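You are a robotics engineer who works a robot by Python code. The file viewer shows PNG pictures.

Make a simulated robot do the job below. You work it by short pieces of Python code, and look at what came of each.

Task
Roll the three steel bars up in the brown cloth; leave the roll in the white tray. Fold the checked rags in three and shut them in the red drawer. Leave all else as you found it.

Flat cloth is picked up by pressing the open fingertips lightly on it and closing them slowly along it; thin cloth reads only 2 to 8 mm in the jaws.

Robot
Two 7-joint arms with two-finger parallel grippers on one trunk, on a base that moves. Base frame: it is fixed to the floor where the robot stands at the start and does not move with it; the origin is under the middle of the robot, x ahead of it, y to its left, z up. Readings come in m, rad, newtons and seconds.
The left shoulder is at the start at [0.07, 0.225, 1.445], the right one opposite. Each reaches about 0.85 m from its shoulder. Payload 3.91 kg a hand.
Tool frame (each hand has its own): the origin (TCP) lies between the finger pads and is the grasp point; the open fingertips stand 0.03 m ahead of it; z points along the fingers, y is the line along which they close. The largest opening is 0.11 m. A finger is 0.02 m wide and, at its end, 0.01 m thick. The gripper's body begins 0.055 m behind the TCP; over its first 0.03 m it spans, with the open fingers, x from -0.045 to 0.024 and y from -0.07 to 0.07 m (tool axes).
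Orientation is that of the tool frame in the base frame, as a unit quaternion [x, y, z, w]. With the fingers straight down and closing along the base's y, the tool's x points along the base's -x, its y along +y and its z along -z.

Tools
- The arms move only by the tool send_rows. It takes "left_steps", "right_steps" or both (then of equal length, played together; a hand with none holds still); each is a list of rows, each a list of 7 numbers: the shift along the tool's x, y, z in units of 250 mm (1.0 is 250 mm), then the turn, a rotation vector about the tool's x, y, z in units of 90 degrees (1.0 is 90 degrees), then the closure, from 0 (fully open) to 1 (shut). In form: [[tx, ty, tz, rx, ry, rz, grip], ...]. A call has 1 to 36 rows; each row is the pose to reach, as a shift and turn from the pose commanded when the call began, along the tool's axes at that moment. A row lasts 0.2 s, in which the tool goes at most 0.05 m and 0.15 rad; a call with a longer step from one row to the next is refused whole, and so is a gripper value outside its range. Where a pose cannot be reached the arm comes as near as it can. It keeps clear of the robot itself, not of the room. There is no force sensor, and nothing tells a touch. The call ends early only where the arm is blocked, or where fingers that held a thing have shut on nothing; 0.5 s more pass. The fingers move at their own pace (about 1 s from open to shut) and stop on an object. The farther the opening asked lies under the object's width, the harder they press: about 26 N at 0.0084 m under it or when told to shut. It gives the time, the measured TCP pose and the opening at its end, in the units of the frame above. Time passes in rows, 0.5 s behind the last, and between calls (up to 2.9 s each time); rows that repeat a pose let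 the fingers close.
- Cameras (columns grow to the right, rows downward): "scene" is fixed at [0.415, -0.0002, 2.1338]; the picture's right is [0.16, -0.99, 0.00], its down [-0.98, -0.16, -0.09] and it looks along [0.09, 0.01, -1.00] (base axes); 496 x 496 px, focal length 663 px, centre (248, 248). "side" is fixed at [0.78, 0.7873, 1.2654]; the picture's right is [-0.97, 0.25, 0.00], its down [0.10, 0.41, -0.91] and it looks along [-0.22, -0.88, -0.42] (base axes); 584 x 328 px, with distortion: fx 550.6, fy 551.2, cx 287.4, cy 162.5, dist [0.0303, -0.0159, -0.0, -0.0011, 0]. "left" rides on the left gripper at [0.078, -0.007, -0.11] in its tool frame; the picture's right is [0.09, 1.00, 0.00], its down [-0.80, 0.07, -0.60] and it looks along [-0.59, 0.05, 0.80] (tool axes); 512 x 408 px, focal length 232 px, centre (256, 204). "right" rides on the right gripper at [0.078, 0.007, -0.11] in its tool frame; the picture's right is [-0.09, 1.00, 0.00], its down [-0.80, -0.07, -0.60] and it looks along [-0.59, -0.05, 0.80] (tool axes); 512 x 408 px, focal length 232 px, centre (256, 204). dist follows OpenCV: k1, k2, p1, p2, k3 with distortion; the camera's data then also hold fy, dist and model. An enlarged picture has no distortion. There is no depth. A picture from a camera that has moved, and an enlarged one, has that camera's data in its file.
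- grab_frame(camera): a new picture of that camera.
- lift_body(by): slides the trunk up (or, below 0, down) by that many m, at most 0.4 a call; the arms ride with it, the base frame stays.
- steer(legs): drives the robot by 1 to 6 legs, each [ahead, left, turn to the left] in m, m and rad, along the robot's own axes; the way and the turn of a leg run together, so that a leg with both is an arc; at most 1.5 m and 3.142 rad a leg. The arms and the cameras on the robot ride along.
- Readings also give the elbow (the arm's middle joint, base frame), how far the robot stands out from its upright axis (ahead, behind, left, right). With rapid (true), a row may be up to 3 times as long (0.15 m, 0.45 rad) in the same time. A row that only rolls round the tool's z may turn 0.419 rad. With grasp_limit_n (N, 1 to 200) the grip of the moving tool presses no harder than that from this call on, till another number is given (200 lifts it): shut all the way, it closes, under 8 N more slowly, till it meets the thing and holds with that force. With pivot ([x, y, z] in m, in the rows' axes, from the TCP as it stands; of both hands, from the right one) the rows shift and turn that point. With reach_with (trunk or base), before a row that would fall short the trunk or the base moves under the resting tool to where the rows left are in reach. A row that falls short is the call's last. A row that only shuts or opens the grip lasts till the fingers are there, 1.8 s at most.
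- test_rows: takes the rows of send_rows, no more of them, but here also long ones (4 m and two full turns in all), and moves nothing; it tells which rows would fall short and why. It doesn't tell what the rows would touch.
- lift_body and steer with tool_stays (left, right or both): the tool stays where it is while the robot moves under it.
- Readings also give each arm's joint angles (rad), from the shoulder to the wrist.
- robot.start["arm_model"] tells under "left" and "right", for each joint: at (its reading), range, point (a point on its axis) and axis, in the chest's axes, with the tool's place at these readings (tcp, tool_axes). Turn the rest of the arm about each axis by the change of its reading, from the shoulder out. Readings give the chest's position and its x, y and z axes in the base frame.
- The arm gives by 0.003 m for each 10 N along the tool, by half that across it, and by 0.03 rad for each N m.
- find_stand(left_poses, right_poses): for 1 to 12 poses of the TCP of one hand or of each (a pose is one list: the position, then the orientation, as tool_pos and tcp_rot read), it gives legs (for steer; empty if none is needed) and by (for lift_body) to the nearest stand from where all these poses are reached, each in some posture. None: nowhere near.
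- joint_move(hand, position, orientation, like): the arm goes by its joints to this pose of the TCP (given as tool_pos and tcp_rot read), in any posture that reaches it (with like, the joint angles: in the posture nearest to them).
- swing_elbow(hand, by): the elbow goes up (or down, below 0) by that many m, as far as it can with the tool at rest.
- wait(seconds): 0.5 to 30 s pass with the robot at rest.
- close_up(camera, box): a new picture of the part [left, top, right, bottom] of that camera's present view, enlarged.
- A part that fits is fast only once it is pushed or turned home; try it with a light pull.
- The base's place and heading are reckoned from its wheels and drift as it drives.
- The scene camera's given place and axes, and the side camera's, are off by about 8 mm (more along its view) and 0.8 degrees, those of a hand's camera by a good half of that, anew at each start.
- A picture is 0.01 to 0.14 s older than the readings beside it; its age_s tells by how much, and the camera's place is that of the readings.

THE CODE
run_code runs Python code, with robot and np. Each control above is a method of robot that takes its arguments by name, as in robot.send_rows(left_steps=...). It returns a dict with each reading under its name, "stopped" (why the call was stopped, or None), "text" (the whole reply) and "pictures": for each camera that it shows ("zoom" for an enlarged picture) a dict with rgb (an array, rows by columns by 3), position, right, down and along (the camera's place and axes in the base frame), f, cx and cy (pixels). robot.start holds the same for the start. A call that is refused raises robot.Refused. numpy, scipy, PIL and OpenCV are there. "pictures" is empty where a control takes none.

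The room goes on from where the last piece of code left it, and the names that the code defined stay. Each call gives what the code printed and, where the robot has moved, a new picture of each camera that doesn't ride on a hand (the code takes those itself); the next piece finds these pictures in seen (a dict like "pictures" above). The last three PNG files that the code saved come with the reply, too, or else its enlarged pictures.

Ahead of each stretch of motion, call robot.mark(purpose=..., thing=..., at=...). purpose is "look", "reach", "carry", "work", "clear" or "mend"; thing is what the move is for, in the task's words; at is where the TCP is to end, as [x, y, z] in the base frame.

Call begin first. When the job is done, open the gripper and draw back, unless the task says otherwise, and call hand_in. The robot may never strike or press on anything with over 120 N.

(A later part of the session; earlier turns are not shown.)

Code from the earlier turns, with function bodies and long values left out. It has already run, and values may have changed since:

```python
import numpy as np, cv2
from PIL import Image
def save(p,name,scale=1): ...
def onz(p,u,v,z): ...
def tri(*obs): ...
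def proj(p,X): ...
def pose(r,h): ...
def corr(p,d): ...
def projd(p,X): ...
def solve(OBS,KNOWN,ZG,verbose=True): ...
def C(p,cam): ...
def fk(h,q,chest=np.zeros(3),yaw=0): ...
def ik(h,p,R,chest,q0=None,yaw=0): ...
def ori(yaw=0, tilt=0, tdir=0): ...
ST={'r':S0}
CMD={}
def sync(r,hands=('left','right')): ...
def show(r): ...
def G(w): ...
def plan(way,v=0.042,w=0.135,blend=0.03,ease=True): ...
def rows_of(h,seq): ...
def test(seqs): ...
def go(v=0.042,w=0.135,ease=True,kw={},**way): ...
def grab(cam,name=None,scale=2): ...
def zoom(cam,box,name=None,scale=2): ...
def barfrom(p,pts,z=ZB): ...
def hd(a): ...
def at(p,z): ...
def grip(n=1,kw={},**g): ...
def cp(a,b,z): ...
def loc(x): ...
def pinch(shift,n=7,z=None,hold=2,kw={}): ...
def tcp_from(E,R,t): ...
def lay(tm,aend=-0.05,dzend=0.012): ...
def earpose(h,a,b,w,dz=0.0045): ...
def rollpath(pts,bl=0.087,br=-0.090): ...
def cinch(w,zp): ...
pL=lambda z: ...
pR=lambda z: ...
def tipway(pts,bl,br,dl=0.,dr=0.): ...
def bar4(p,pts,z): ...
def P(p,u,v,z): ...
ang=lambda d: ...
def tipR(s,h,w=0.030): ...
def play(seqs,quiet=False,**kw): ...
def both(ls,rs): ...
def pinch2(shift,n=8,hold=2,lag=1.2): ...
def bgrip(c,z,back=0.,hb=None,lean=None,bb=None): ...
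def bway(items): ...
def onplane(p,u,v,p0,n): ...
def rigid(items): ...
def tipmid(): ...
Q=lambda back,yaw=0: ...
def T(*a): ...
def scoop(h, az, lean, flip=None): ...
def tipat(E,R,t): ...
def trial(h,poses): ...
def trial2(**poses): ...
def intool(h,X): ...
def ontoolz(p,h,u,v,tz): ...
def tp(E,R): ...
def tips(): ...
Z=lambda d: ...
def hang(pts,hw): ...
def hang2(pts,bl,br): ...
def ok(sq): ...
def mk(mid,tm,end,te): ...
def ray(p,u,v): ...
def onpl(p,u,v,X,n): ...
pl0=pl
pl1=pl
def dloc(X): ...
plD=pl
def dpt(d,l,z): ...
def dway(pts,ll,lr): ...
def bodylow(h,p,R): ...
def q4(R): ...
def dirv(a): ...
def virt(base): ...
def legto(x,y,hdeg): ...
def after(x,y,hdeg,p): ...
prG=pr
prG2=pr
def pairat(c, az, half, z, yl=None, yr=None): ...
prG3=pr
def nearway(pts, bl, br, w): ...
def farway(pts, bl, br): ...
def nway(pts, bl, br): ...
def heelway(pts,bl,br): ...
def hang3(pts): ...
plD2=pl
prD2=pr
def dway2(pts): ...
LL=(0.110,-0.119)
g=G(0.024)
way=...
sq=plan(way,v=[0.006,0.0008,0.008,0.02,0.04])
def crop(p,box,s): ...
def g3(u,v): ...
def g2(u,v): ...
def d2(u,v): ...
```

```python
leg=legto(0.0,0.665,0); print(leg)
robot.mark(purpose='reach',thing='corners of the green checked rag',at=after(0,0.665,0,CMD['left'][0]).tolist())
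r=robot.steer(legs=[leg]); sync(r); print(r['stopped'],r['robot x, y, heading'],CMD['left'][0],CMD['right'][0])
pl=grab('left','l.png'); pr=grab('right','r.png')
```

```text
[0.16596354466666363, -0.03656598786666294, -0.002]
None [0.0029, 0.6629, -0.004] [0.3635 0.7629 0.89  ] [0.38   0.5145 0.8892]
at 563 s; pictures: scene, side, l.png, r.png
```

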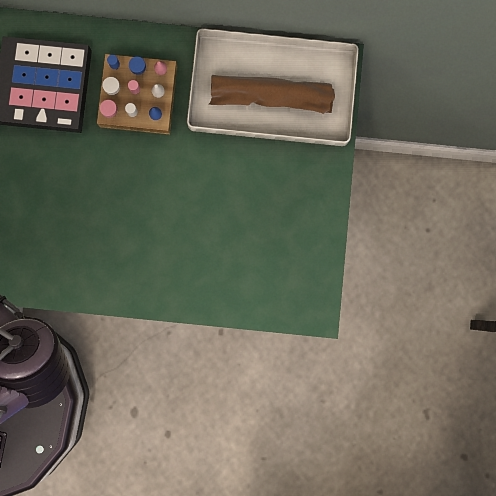

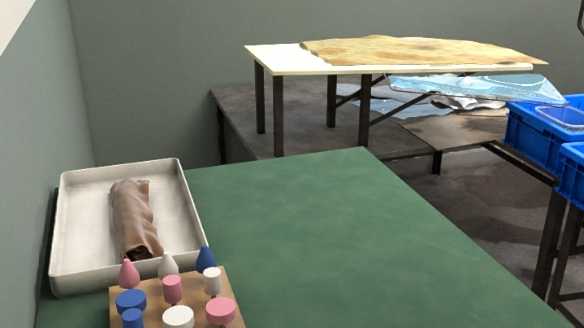

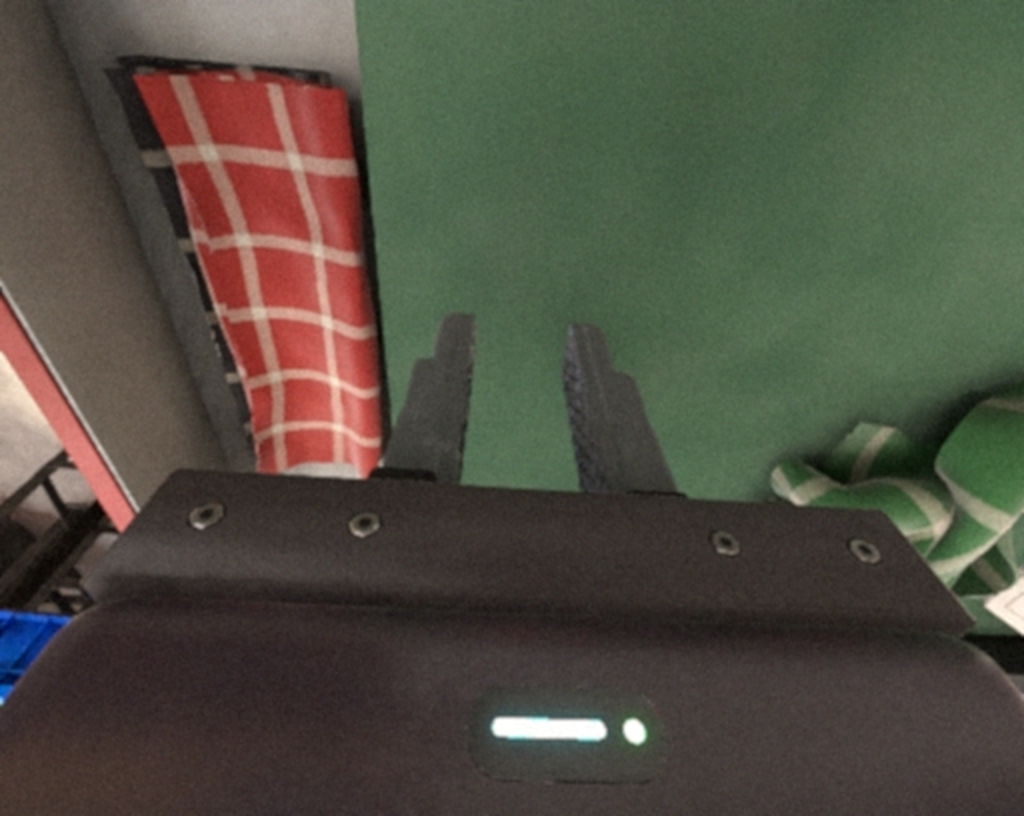

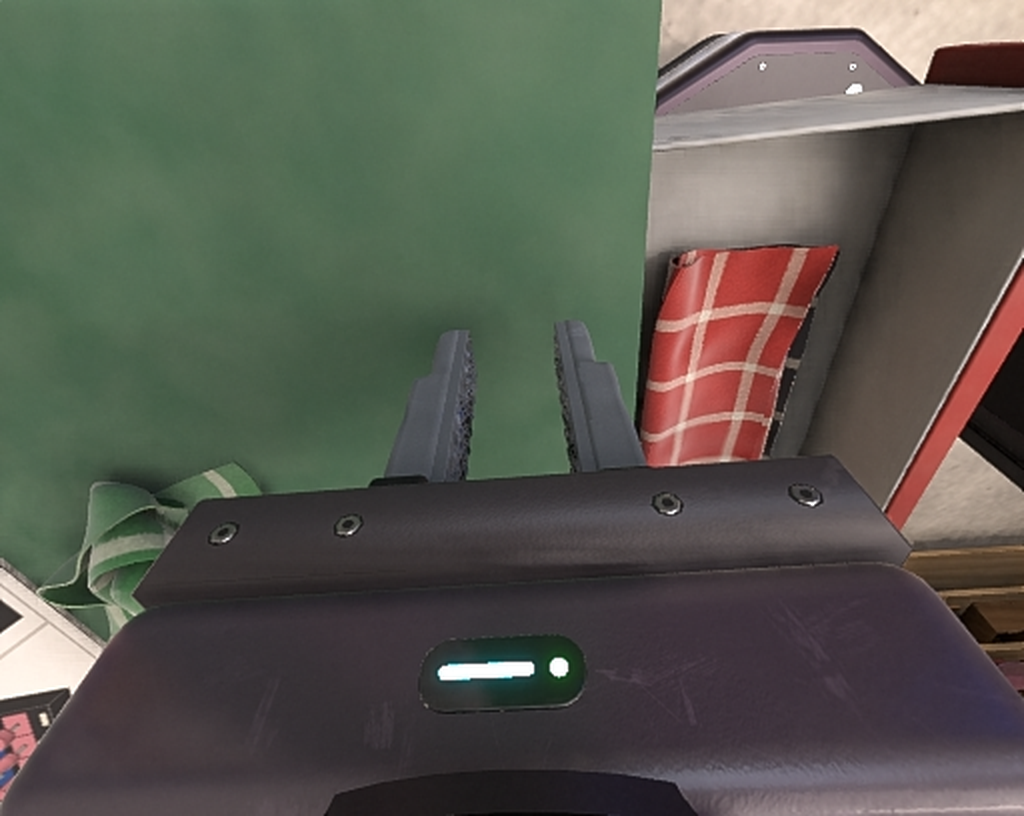

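```python
s=grab('scene','s.png'); pl=grab('left','l.png'); pr=grab('right','r.png')
print(ST['r']['text'])
```

```text
clock: 563.1
left_tool_pos: [0.3635, 0.7629, 0.89]
left_tcp_rot: [0.685, 0.729, 0.002, 0.001]
left_gripper_width: 0.0289
left_joint angles: [1.18, 0.539, -1.871, 1.772, -1.131, -0.433, 1.255]
left_elbow: [0.321, 1.026, 1.268]
right_tool_pos: [0.38, 0.5145, 0.8892]
right_tcp_rot: [0.728, -0.685, 0.0, -0.001]
right_gripper_width: 0.0275
right_joint angles: [1.084, 0.702, -1.726, 1.763, -1.155, -0.454, 0.929]
right_elbow: [0.285, 0.26, 1.259]
trunk travel left (down, up): [-0.87, 0.07]
robot x, y, heading: [0.0029, 0.6629, -0.004]
stands out: [0.47, 0.26, 0.43, 0.47]
chest position: [0.0106, 0.6645, 1.3751]
chest axes: [[1.0, -0.0041, -0.0043], [0.0041, 1.0, 0.0004], [0.0043, -0.0004, 1.0]]
at 563 s; pictures: s.png, l.png, r.png
```

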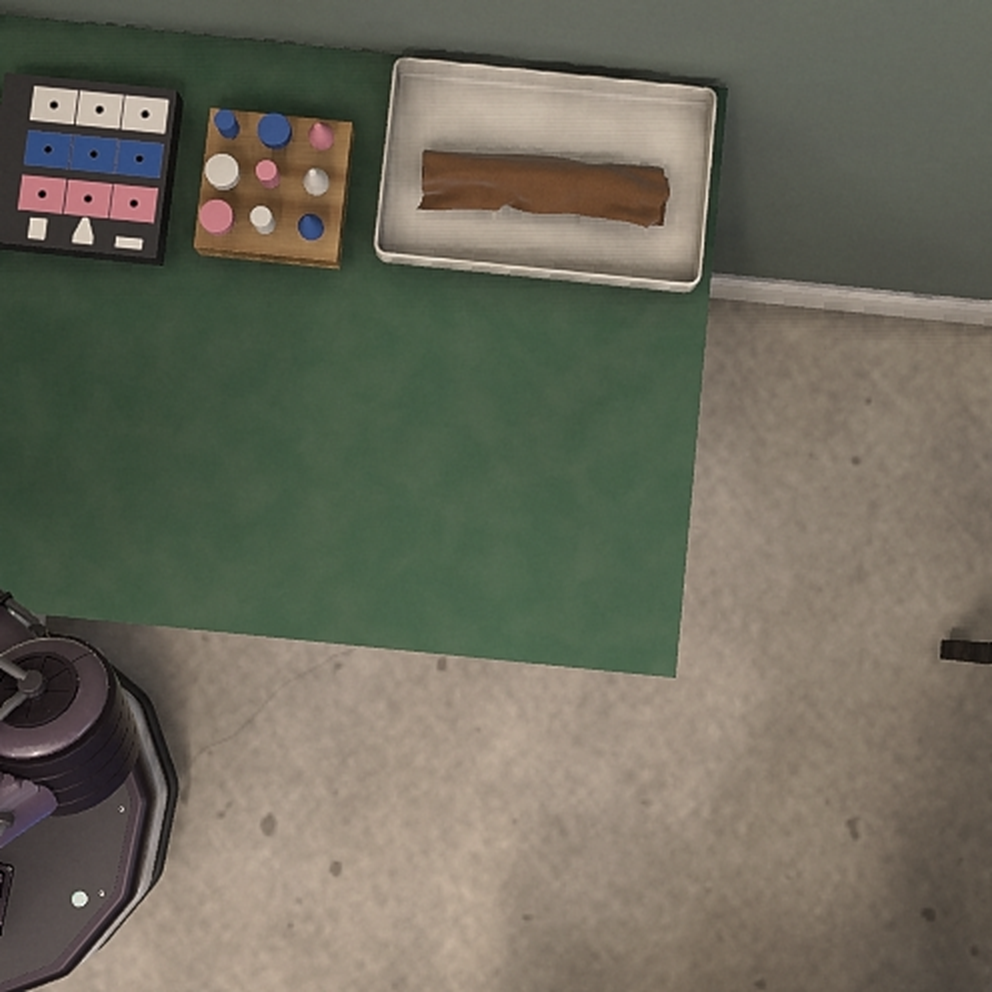

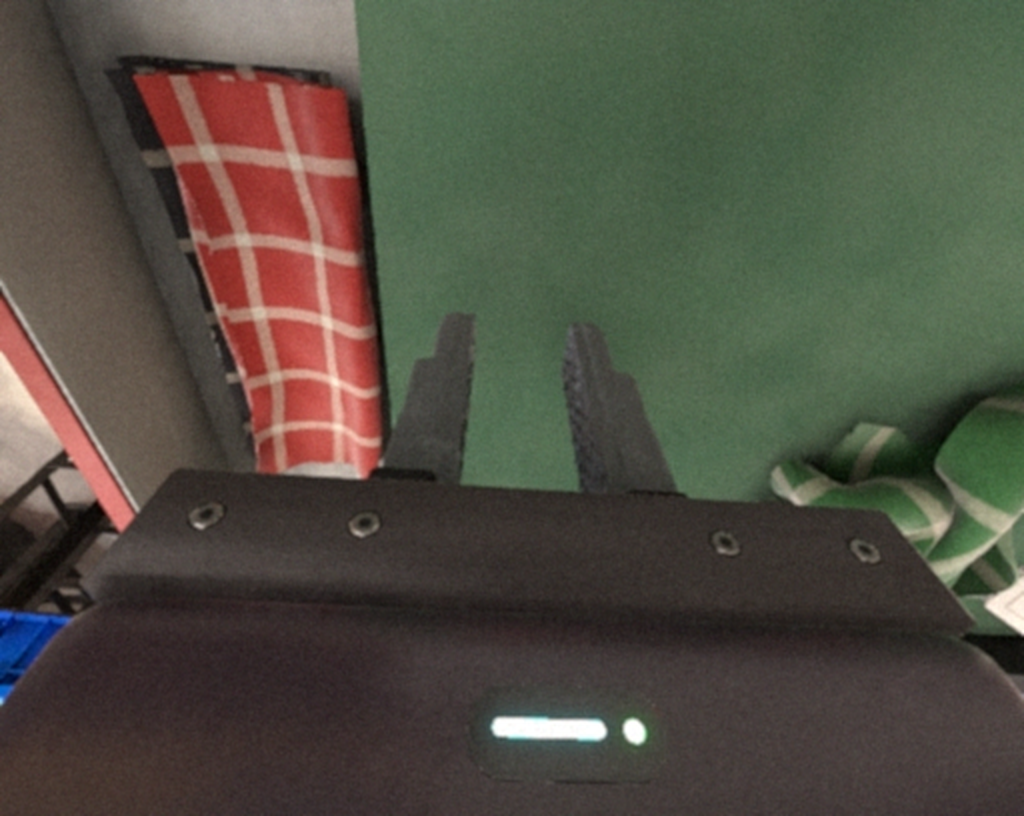

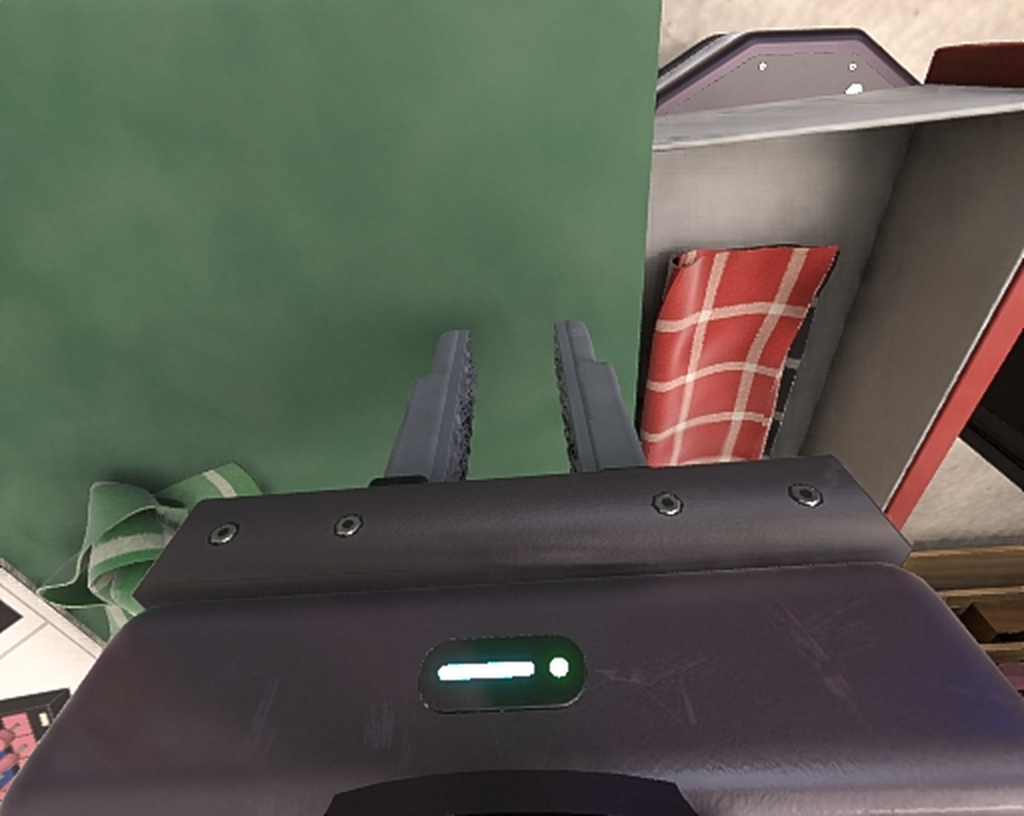

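```python
zl=zoom('left',[370,170,512,330],'zl.png'); zr=zoom('right',[0,200,150,340],'zr.png'); sd=grab('side','sd.png')
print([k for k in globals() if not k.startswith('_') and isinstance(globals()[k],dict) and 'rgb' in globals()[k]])
```

```text
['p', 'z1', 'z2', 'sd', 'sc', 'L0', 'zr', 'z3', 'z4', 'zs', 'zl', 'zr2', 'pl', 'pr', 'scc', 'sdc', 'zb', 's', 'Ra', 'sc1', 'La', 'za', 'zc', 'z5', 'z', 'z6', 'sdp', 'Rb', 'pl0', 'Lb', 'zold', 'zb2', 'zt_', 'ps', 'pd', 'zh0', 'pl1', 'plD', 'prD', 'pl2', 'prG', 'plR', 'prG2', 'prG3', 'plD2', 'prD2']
at 563 s; pictures: zl.png, zr.png, sd.png
```

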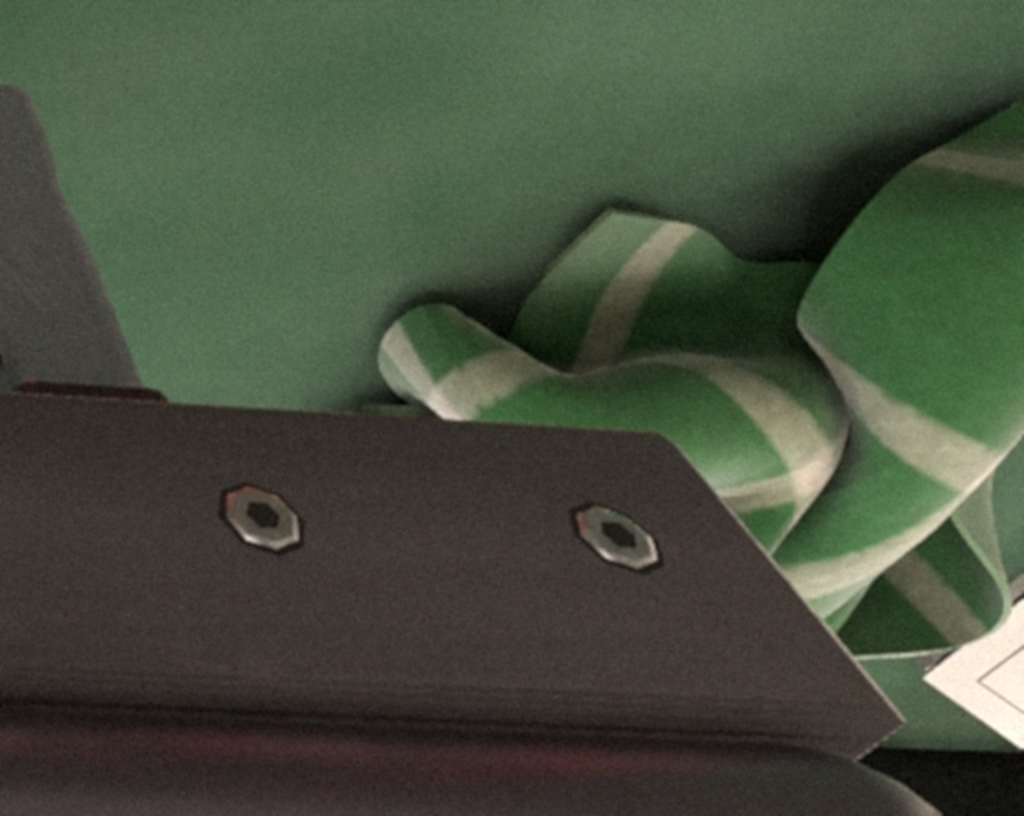

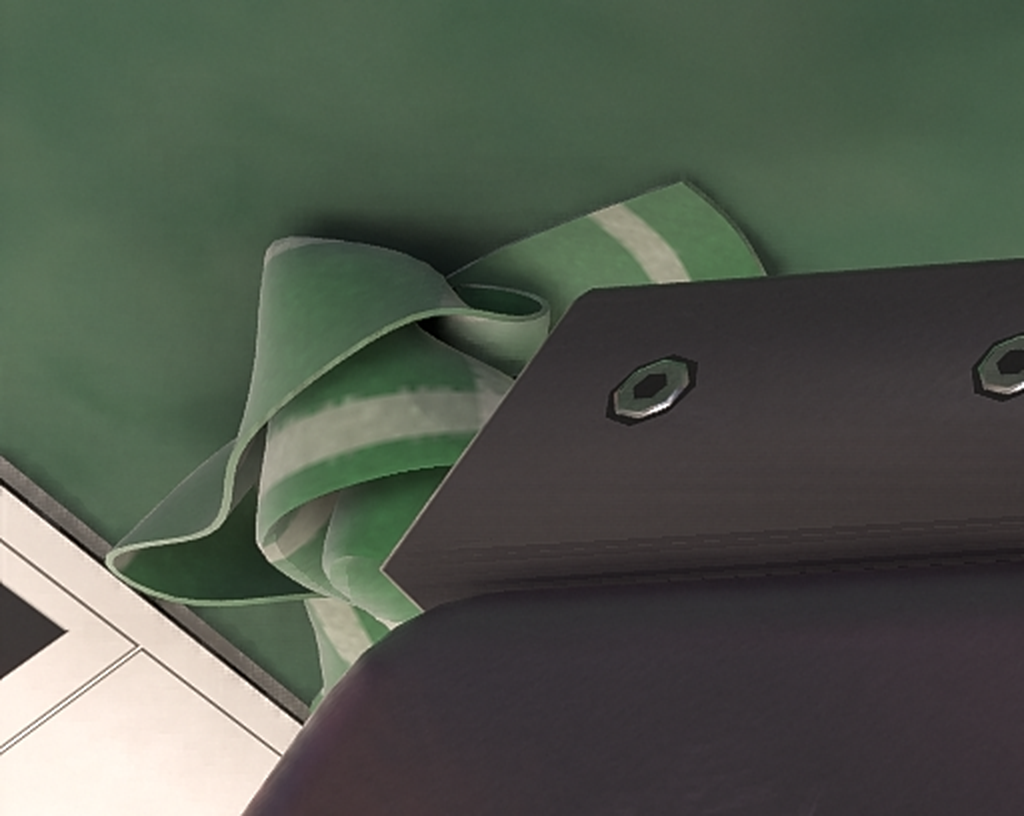

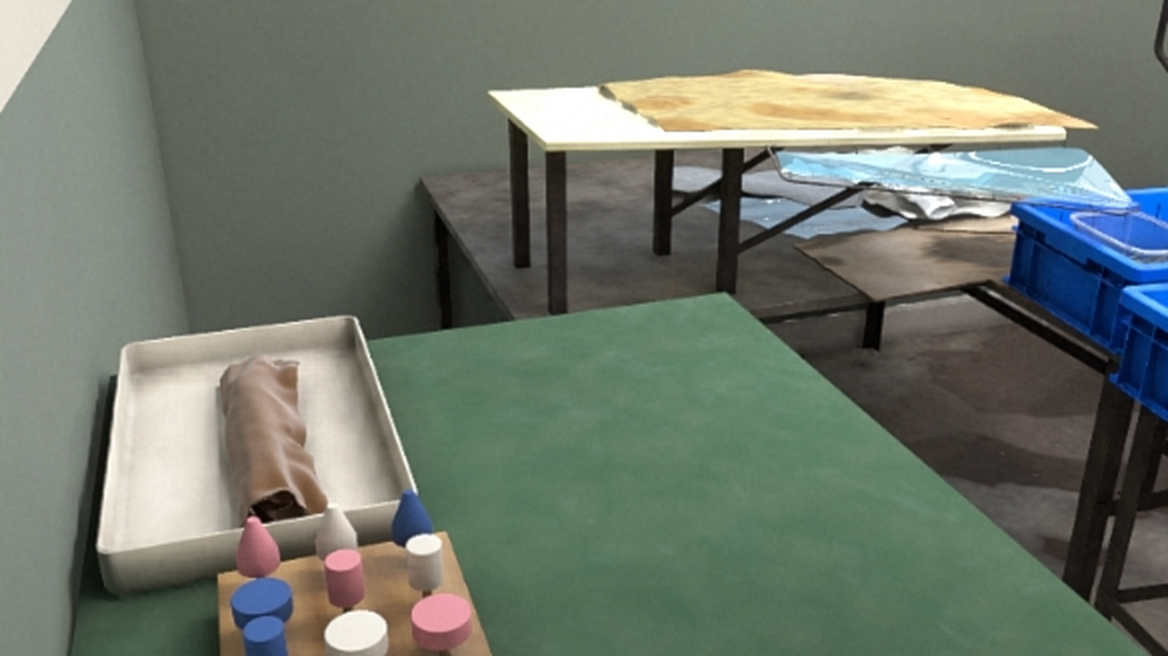

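```python
zlG0,zrG0=zl,zr
for nm,u,v in (('B',610,210),('Bstripe',680,224),('Bnext',750,260),('Bshort',550,262),('Bshort2',515,335)):
    print(nm,[P(zl,u,v,z).round(4) for z in (0.821,0.825,0.83)])
for nm,u,v in (('fold tip',400,320),('fold',570,375),('A',800,320),('Ctent',365,405)):
    print(nm,[P(zl,u,v,z).round(4) for z in (0.825,0.84,0.85,0.86)])
for nm,u,v in (('C',683,183),('Cstripe',605,210),('Clong',450,277),('Cshort',740,230),('Cshort2',765,272)):
    print(nm,[P(zr,u,v,z).round(4) for z in (0.821,0.825,0.83)])
for nm,u,v in (('loop',545,305),('heap',290,240),('heap2',400,255)):
    print(nm,[P(zr,u,v,z).round(4) for z in (0.83,0.84,0.85,0.86)])
for k in ('prG','prG2','prG3'):
    print(k,np.round(globals()[k]['position'],3),np.round(globals()[k]['along'],2),globals()[k]['f'])
    save(globals()[k],k+'.png',2)
```

```text
B [array([0.5342, 0.7245, 0.821 ]), array([0.5299, 0.727 , 0.825 ]), array([0.5246, 0.7302, 0.83  ])]
Bstripe [array([0.5492, 0.7233, 0.821 ]), array([0.5446, 0.7259, 0.825 ]), array([0.5388, 0.7292, 0.83  ])]
Bnext [array([0.5681, 0.7172, 0.821 ]), array([0.563 , 0.7199, 0.825 ]), array([0.5567, 0.7233, 0.83  ])]
Bshort [array([0.5303, 0.711 , 0.821 ]), array([0.5261, 0.7139, 0.825 ]), array([0.5209, 0.7175, 0.83  ])]
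Bshort2 [array([0.5343, 0.6919, 0.821 ]), array([0.53  , 0.6952, 0.825 ]), array([0.5247, 0.6994, 0.83  ])]
fold tip [array([0.5056, 0.6957, 0.825 ]), array([0.4917, 0.7081, 0.84  ]), array([0.4824, 0.7163, 0.85  ]), array([0.4732, 0.7246, 0.86  ])]
fold [array([0.5472, 0.6864, 0.825 ]), array([0.5297, 0.6996, 0.84  ]), array([0.5179, 0.7085, 0.85  ]), array([0.5062, 0.7173, 0.86  ])]
A [array([0.583 , 0.7073, 0.825 ]), array([0.5622, 0.7186, 0.84  ]), array([0.5484, 0.7262, 0.85  ]), array([0.5345, 0.7338, 0.86  ])]
Ctent [array([0.5102, 0.6719, 0.825 ]), array([0.4959, 0.6864, 0.84  ]), array([0.4864, 0.6961, 0.85  ]), array([0.4769, 0.7058, 0.86  ])]
C [array([0.5287, 0.5986, 0.821 ]), array([0.5253, 0.595 , 0.825 ]), array([0.5211, 0.5904, 0.83  ])]
Cstripe [array([0.5456, 0.6048, 0.821 ]), array([0.5418, 0.601 , 0.825 ]), array([0.5371, 0.5963, 0.83  ])]
Clong [array([0.5826, 0.6214, 0.821 ]), array([0.578 , 0.6172, 0.825 ]), array([0.5723, 0.612 , 0.83  ])]
Cshort [array([0.5228, 0.6107, 0.821 ]), array([0.5195, 0.6068, 0.825 ]), array([0.5155, 0.6019, 0.83  ])]
Cshort2 [array([0.5221, 0.622 , 0.821 ]), array([0.5188, 0.6178, 0.825 ]), array([0.5148, 0.6125, 0.83  ])]
loop [array([0.5585, 0.6199, 0.83  ]), array([0.5478, 0.609 , 0.84  ]), array([0.5372, 0.5981, 0.85  ]), array([0.5265, 0.5872, 0.86  ])]
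heap [array([0.5959, 0.6017, 0.83  ]), array([0.5831, 0.5919, 0.84  ]), array([0.5702, 0.5821, 0.85  ]), array([0.5574, 0.5722, 0.86  ])]
heap2 [array([0.5784, 0.6061, 0.83  ]), array([0.5666, 0.596 , 0.84  ]), array([0.5548, 0.5859, 0.85  ]), array([0.543 , 0.5758, 0.86  ])]
prG [0.439 0.606 0.99 ] [-0.23  0.55 -0.8 ] 232.5
prG2 [0.591 0.825 1.002] [-0.58 -0.08 -0.81] 232.5
prG3 [0.496 0.638 1.316] [-0.23  0.55 -0.8 ] 232.5
at 563 s; pictures: prG.png, prG2.png, prG3.png
```

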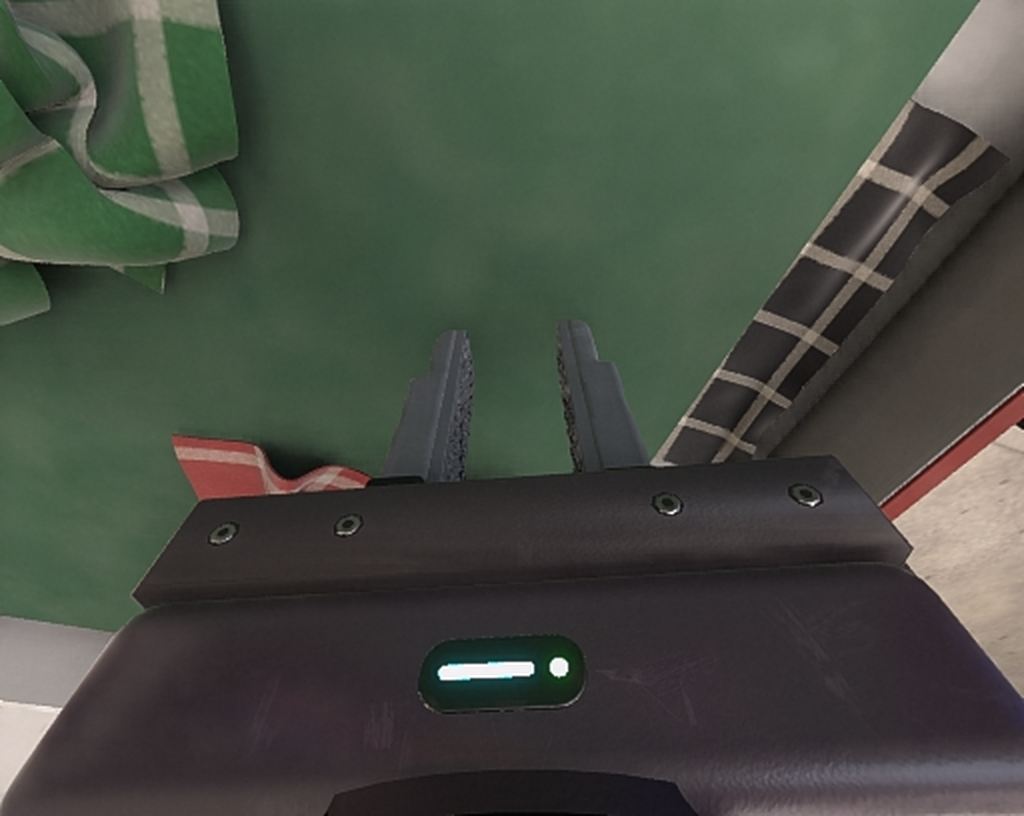

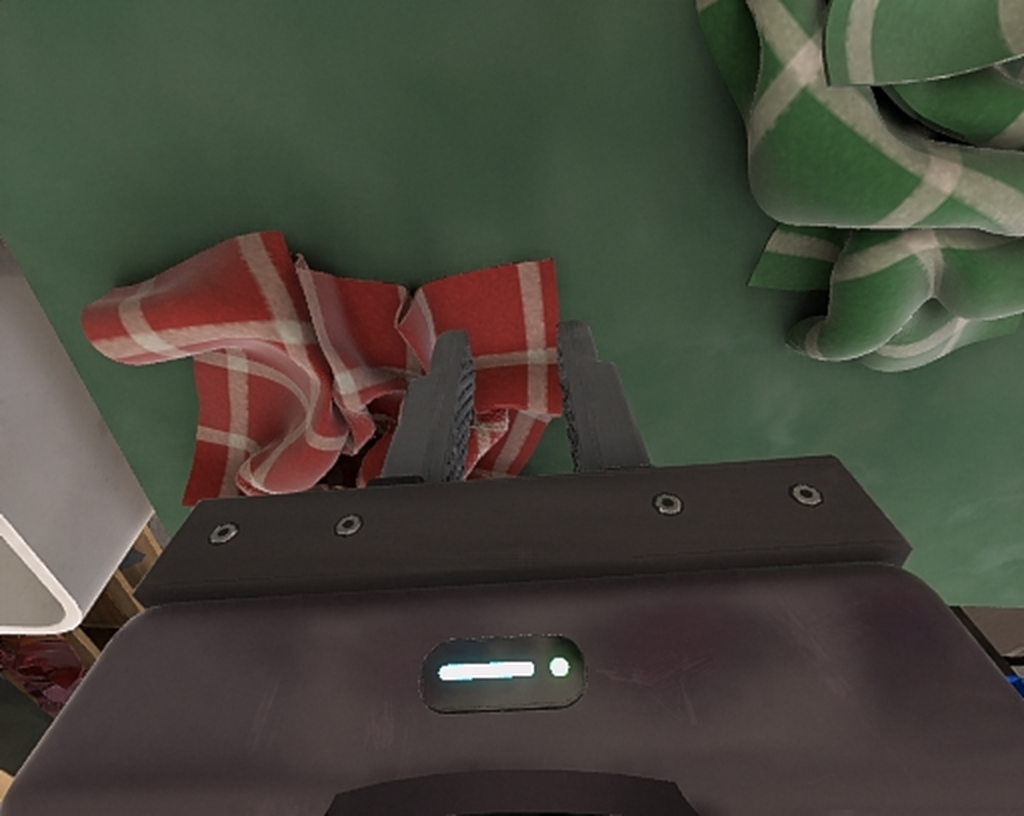

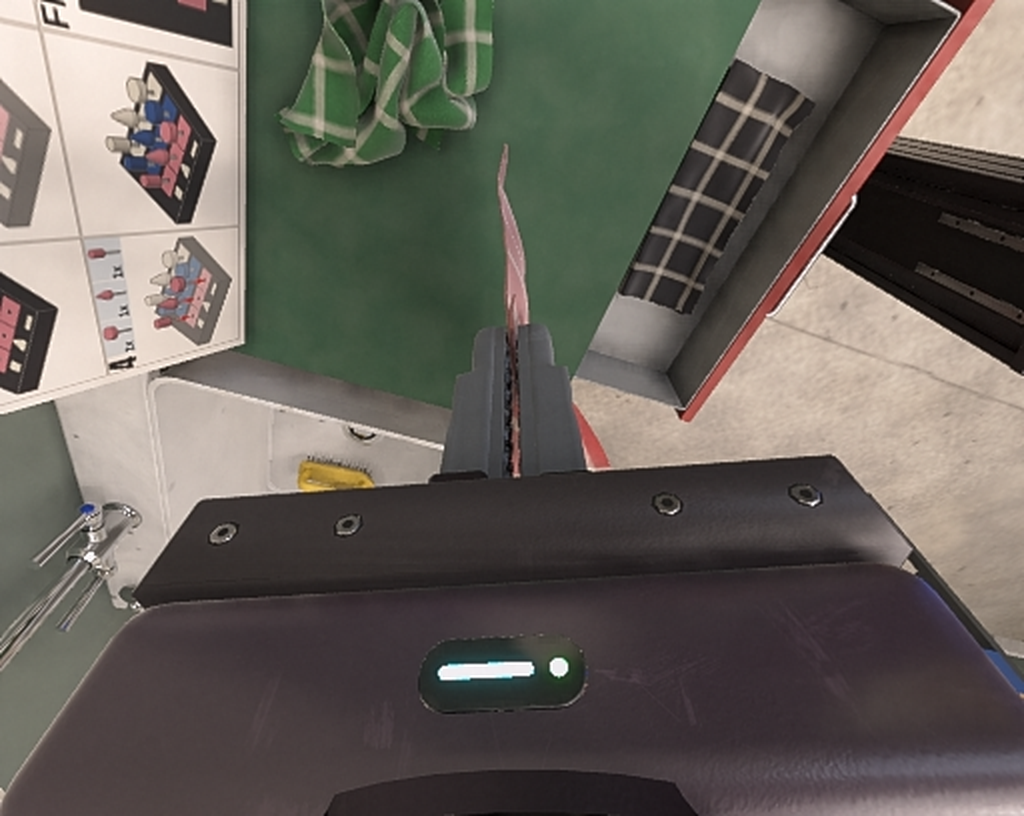

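```python
RL=ori(-90,10,90); RR=ori(90,10,-90)
sq=plan({'left':[(tp([0.530,0.732,0.866],RL),RL,G(0.034))],'right':[(tp([0.527,0.592,0.862],RR),RR,G(0.034))]},v=0.035)
print(ok(sq))
```

```text
ok 7
at 563 s; pictures: scene, side
```

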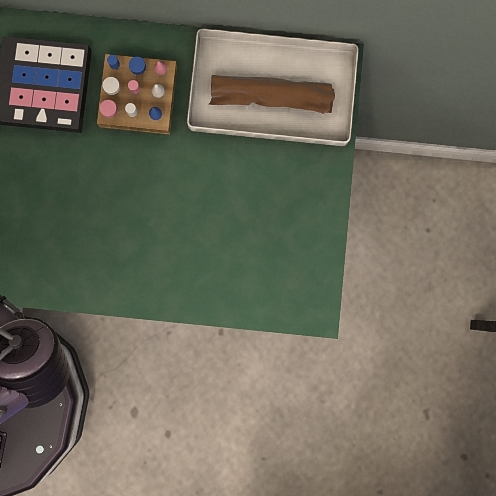

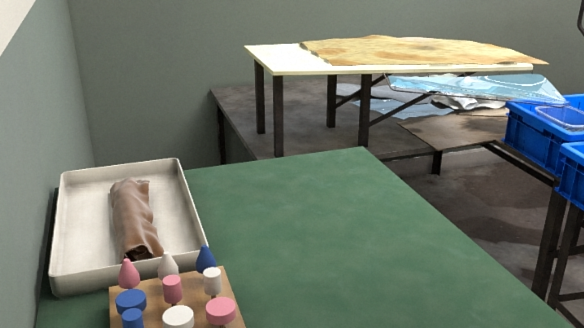

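```python
print({h:CMD[h][0].round(4) for h in CMD}, np.round(grab('left')['position'],4), np.round(pl['position'],4))
RL=ori(-90,4,90); RR=ori(90,4,-90)
sq=plan({'left':[(tp([0.530,0.730,0.866],RL),RL,G(0.034))],'right':[(tp([0.527,0.594,0.862],RR),RR,G(0.034))]},v=0.035)
t=ok(sq); print(t)
if t.startswith('ok') and abs(CMD['left'][0][0]-0.3635)<0.003:
    robot.mark(purpose='reach',thing='green checked rag',at=sq['left'][-1][0].round(3).tolist())
    r=play(sq)
    pl=grab('left'); pr=grab('right')
    zl=zoom('left',[170,90,390,265],'zl.png'); zr=zoom('right',[120,90,340,265],'zr.png')
```

```text
{'left': array([0.3635, 0.7629, 0.89  ]), 'right': array([0.38  , 0.5145, 0.8892])} [0.3495 0.835  0.9936] [0.3495 0.835  0.9936]
ok 7
stopped: None t 565.6 base [0.0029, 0.6629, -0.004] chest [0.0115, 0.665, 1.3756]
left [0.5301 0.7327 0.8961] err [0.0001 0.0006 0.0002] rot [-0.1  0.1 -0. ] w 0.033 q [ 1.26  0.26 -1.82  1.11 -1.09 -0.08  0.85]
right [0.5269 0.5923 0.8923] err [-0.0001  0.0004  0.0004] rot [-0.2 -0.1 -0.1] w 0.0345 q [ 1.16  0.28 -1.64  1.08 -1.17 -0.22  0.75]
at 566 s; pictures: scene, side, zl.png, zr.png
```

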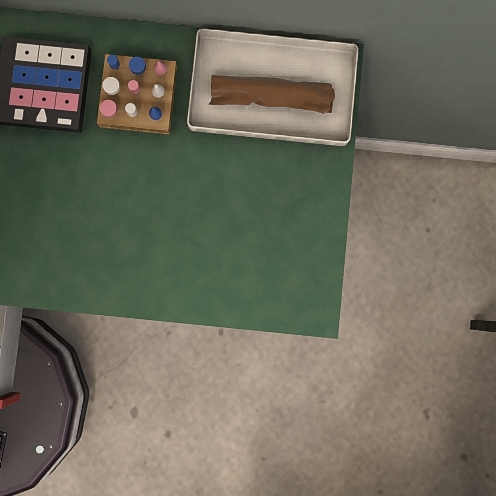

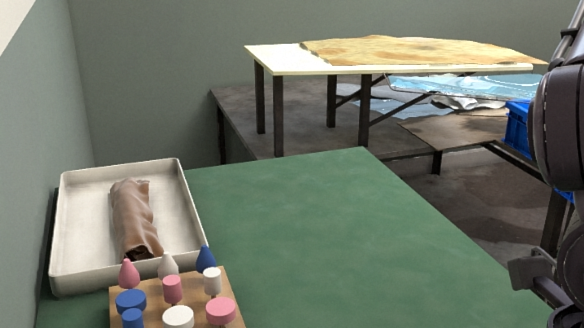

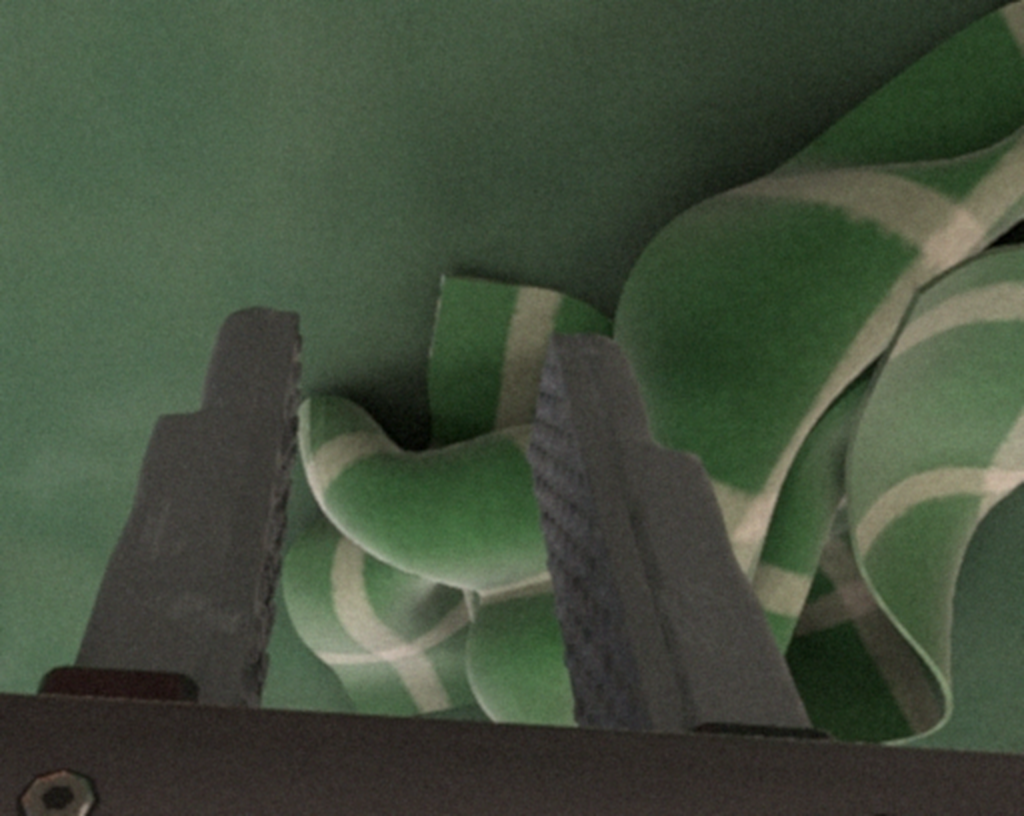

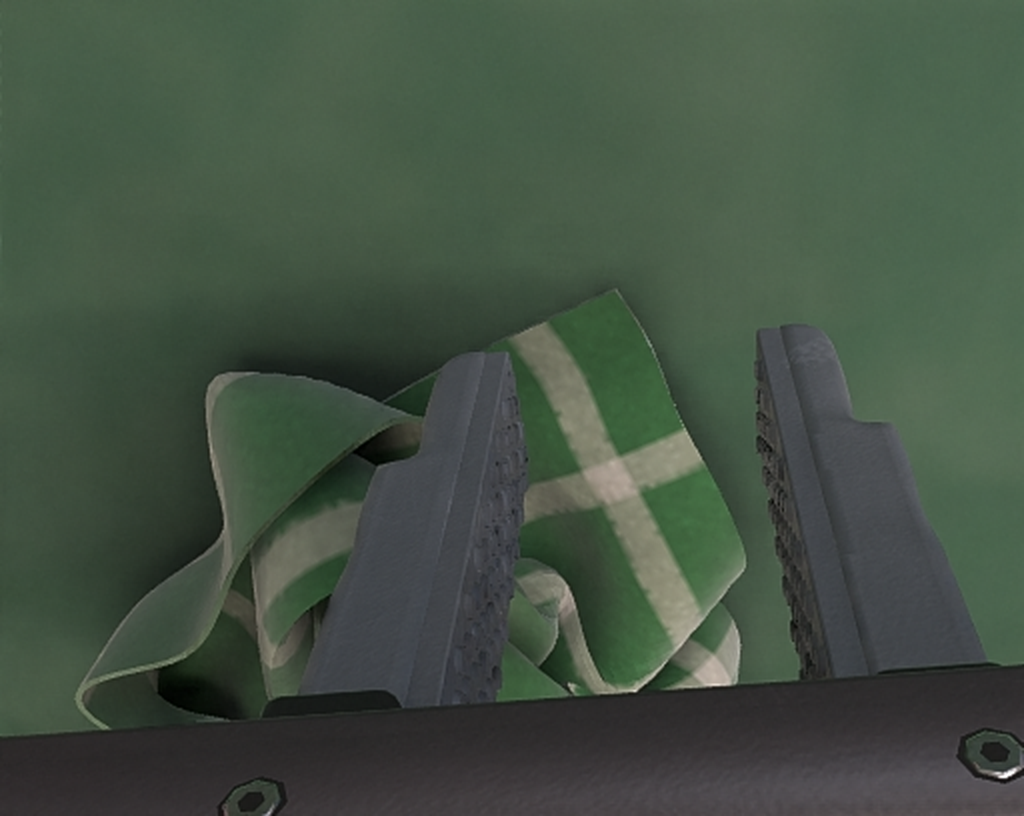

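```python
zlG1,zrG1=zl,zr
print('B',T((zlG0,610,210),(zl,442,275)), T((zlG0,610,210),(zl,442,275),(prG2,749,286),(prG,164,292)))
print('Bstripe in',T((zlG0,668,221),(zl,520,286)),'out',T((zlG0,697,226),(zl,562,293)))
print('fold tip',T((zlG0,410,312),(zl,312,398)))
print('C',T((zrG0,683,183),(zr,616,289)))
print('Cstripe',T((zrG0,620,203),(zr,549,322)),T((zrG0,590,216),(zr,508,340)))
print('heap',T((zrG0,280,240),(zr,218,377)))
for nm,u,v in (('Cshort stripe',683,430),('Cshort stripe2',703,467),('Ctent',745,565),('X',607,478),('Clong',385,400)):
    print(nm,[P(zr,u,v,z).round(4) for z in (0.821,0.83,0.84,0.85)])
for nm,u,v in (('Bshort',430,355),('Bshort2',433,445),('foldedge',415,452),('foldedge',520,425),('big',615,330),('big2',660,235)):
    print(nm,[P(zl,u,v,z).round(4) for z in (0.821,0.83,0.84,0.85)])
z1=zoom('left',[240,130,320,194],'z1.png'); z2=zoom('right',[210,135,310,215],'z2.png')
```

```text
B (array([0.5347, 0.724 , 0.8206]), [0.0002, 0.0002]) (array([0.5342, 0.7228, 0.8213]), [0.0017, 0.0014, 0.0029, 0.0005])
Bstripe in (array([0.5489, 0.7222, 0.8189]), [0.0001, 0.0001]) out (array([0.5569, 0.7209, 0.8174]), [0.0002, 0.0002])
fold tip (array([0.5126, 0.6933, 0.8181]), [0.0008, 0.0008])
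C (array([0.5302, 0.5993, 0.8193]), [0.0007, 0.0007])
Cstripe (array([0.5433, 0.6042, 0.8196]), [0.0002, 0.0002]) (array([0.5517, 0.6083, 0.8182]), [0.0005, 0.0005])
heap (array([0.6061, 0.6076, 0.8235]), [0.0004, 0.0004])
Cshort stripe [array([0.5203, 0.6297, 0.821 ]), array([0.5203, 0.6234, 0.83  ]), array([0.5203, 0.6163, 0.84  ]), array([0.5202, 0.6093, 0.85  ])]
Cshort stripe2 [array([0.5169, 0.6392, 0.821 ]), array([0.517 , 0.6324, 0.83  ]), array([0.5172, 0.6249, 0.84  ]), array([0.5174, 0.6173, 0.85  ])]
Ctent [array([0.5091, 0.667 , 0.821 ]), array([0.5096, 0.6587, 0.83  ]), array([0.5103, 0.6496, 0.84  ]), array([0.5109, 0.6405, 0.85  ])]
X [array([0.5366, 0.64  , 0.821 ]), array([0.5358, 0.6332, 0.83  ]), array([0.5348, 0.6256, 0.84  ]), array([0.5339, 0.618 , 0.85  ])]
Clong [array([0.5772, 0.6169, 0.821 ]), array([0.5743, 0.6113, 0.83  ]), array([0.571, 0.605, 0.84 ]), array([0.5678, 0.5987, 0.85  ])]
Bshort [array([0.5342, 0.7077, 0.821 ]), array([0.5336, 0.7132, 0.83  ]), array([0.5328, 0.7193, 0.84  ]), array([0.5321, 0.7253, 0.85  ])]
Bshort2 [array([0.537 , 0.6873, 0.821 ]), array([0.5362, 0.6939, 0.83  ]), array([0.5353, 0.7011, 0.84  ]), array([0.5343, 0.7084, 0.85  ])]
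foldedge [array([0.5336, 0.6853, 0.821 ]), array([0.533 , 0.6919, 0.83  ]), array([0.5323, 0.6993, 0.84  ]), array([0.5315, 0.7067, 0.85  ])]
foldedge [array([0.5533, 0.6937, 0.821 ]), array([0.5516, 0.6999, 0.83  ]), array([0.5498, 0.7068, 0.84  ]), array([0.5479, 0.7137, 0.85  ])]
big [array([0.5671, 0.7161, 0.821 ]), array([0.5647, 0.7211, 0.83  ]), array([0.5621, 0.7267, 0.84  ]), array([0.5594, 0.7323, 0.85  ])]
big2 [array([0.5708, 0.7349, 0.821 ]), array([0.5682, 0.7389, 0.83  ]), array([0.5653, 0.7434, 0.84  ]), array([0.5625, 0.748 , 0.85  ])]
at 566 s; pictures: z1.png, z2.png
```

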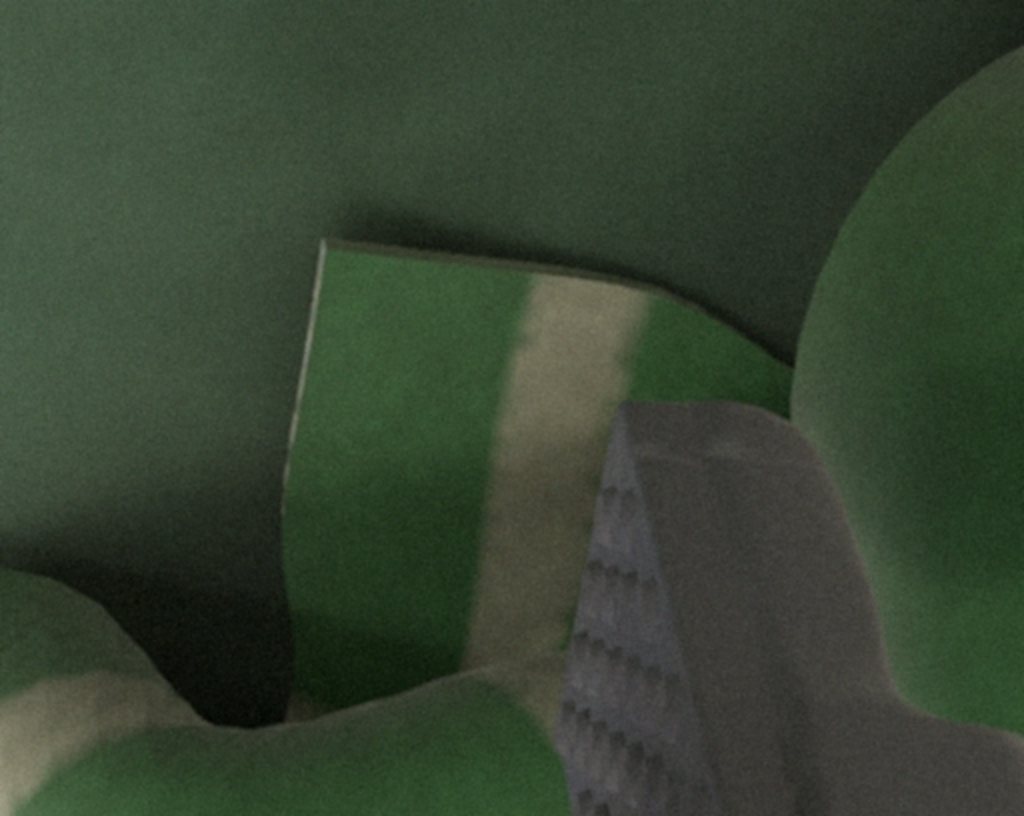

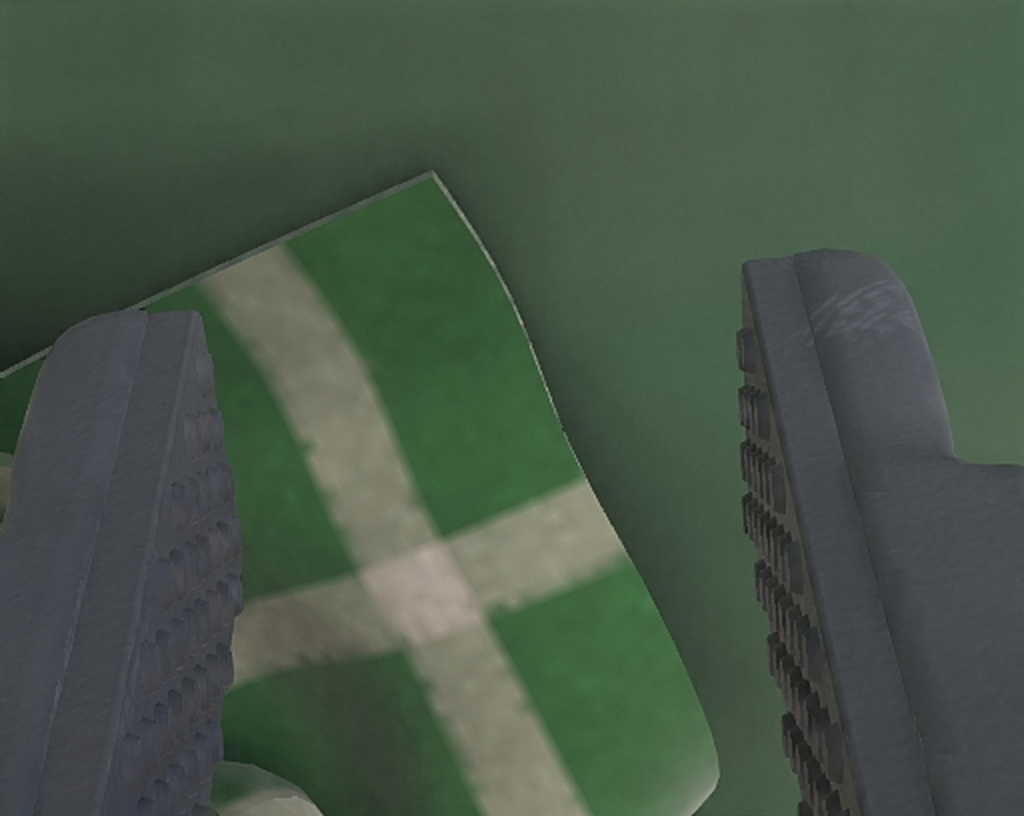

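```python
print('stripe2',T((prG,221,27),(zr,703,467)))
print('tent',T((prG,238,155),(zr,745,568)))
print('X',T((prG,163,22),(zr,607,505)))
z3=zoom('left',[290,40,470,200],'z3.png'); pl=grab('left','l.png'); pr=grab('right','r.png')
```

```text
stripe2 (array([0.5154, 0.6306, 0.8297]), [0.0023, 0.0023])
tent (array([0.5089, 0.6608, 0.8277]), [0.0009, 0.0009])
X (array([0.5331, 0.6371, 0.8281]), [0.0048, 0.0048])
at 566 s; pictures: z3.png, l.png, r.png
```

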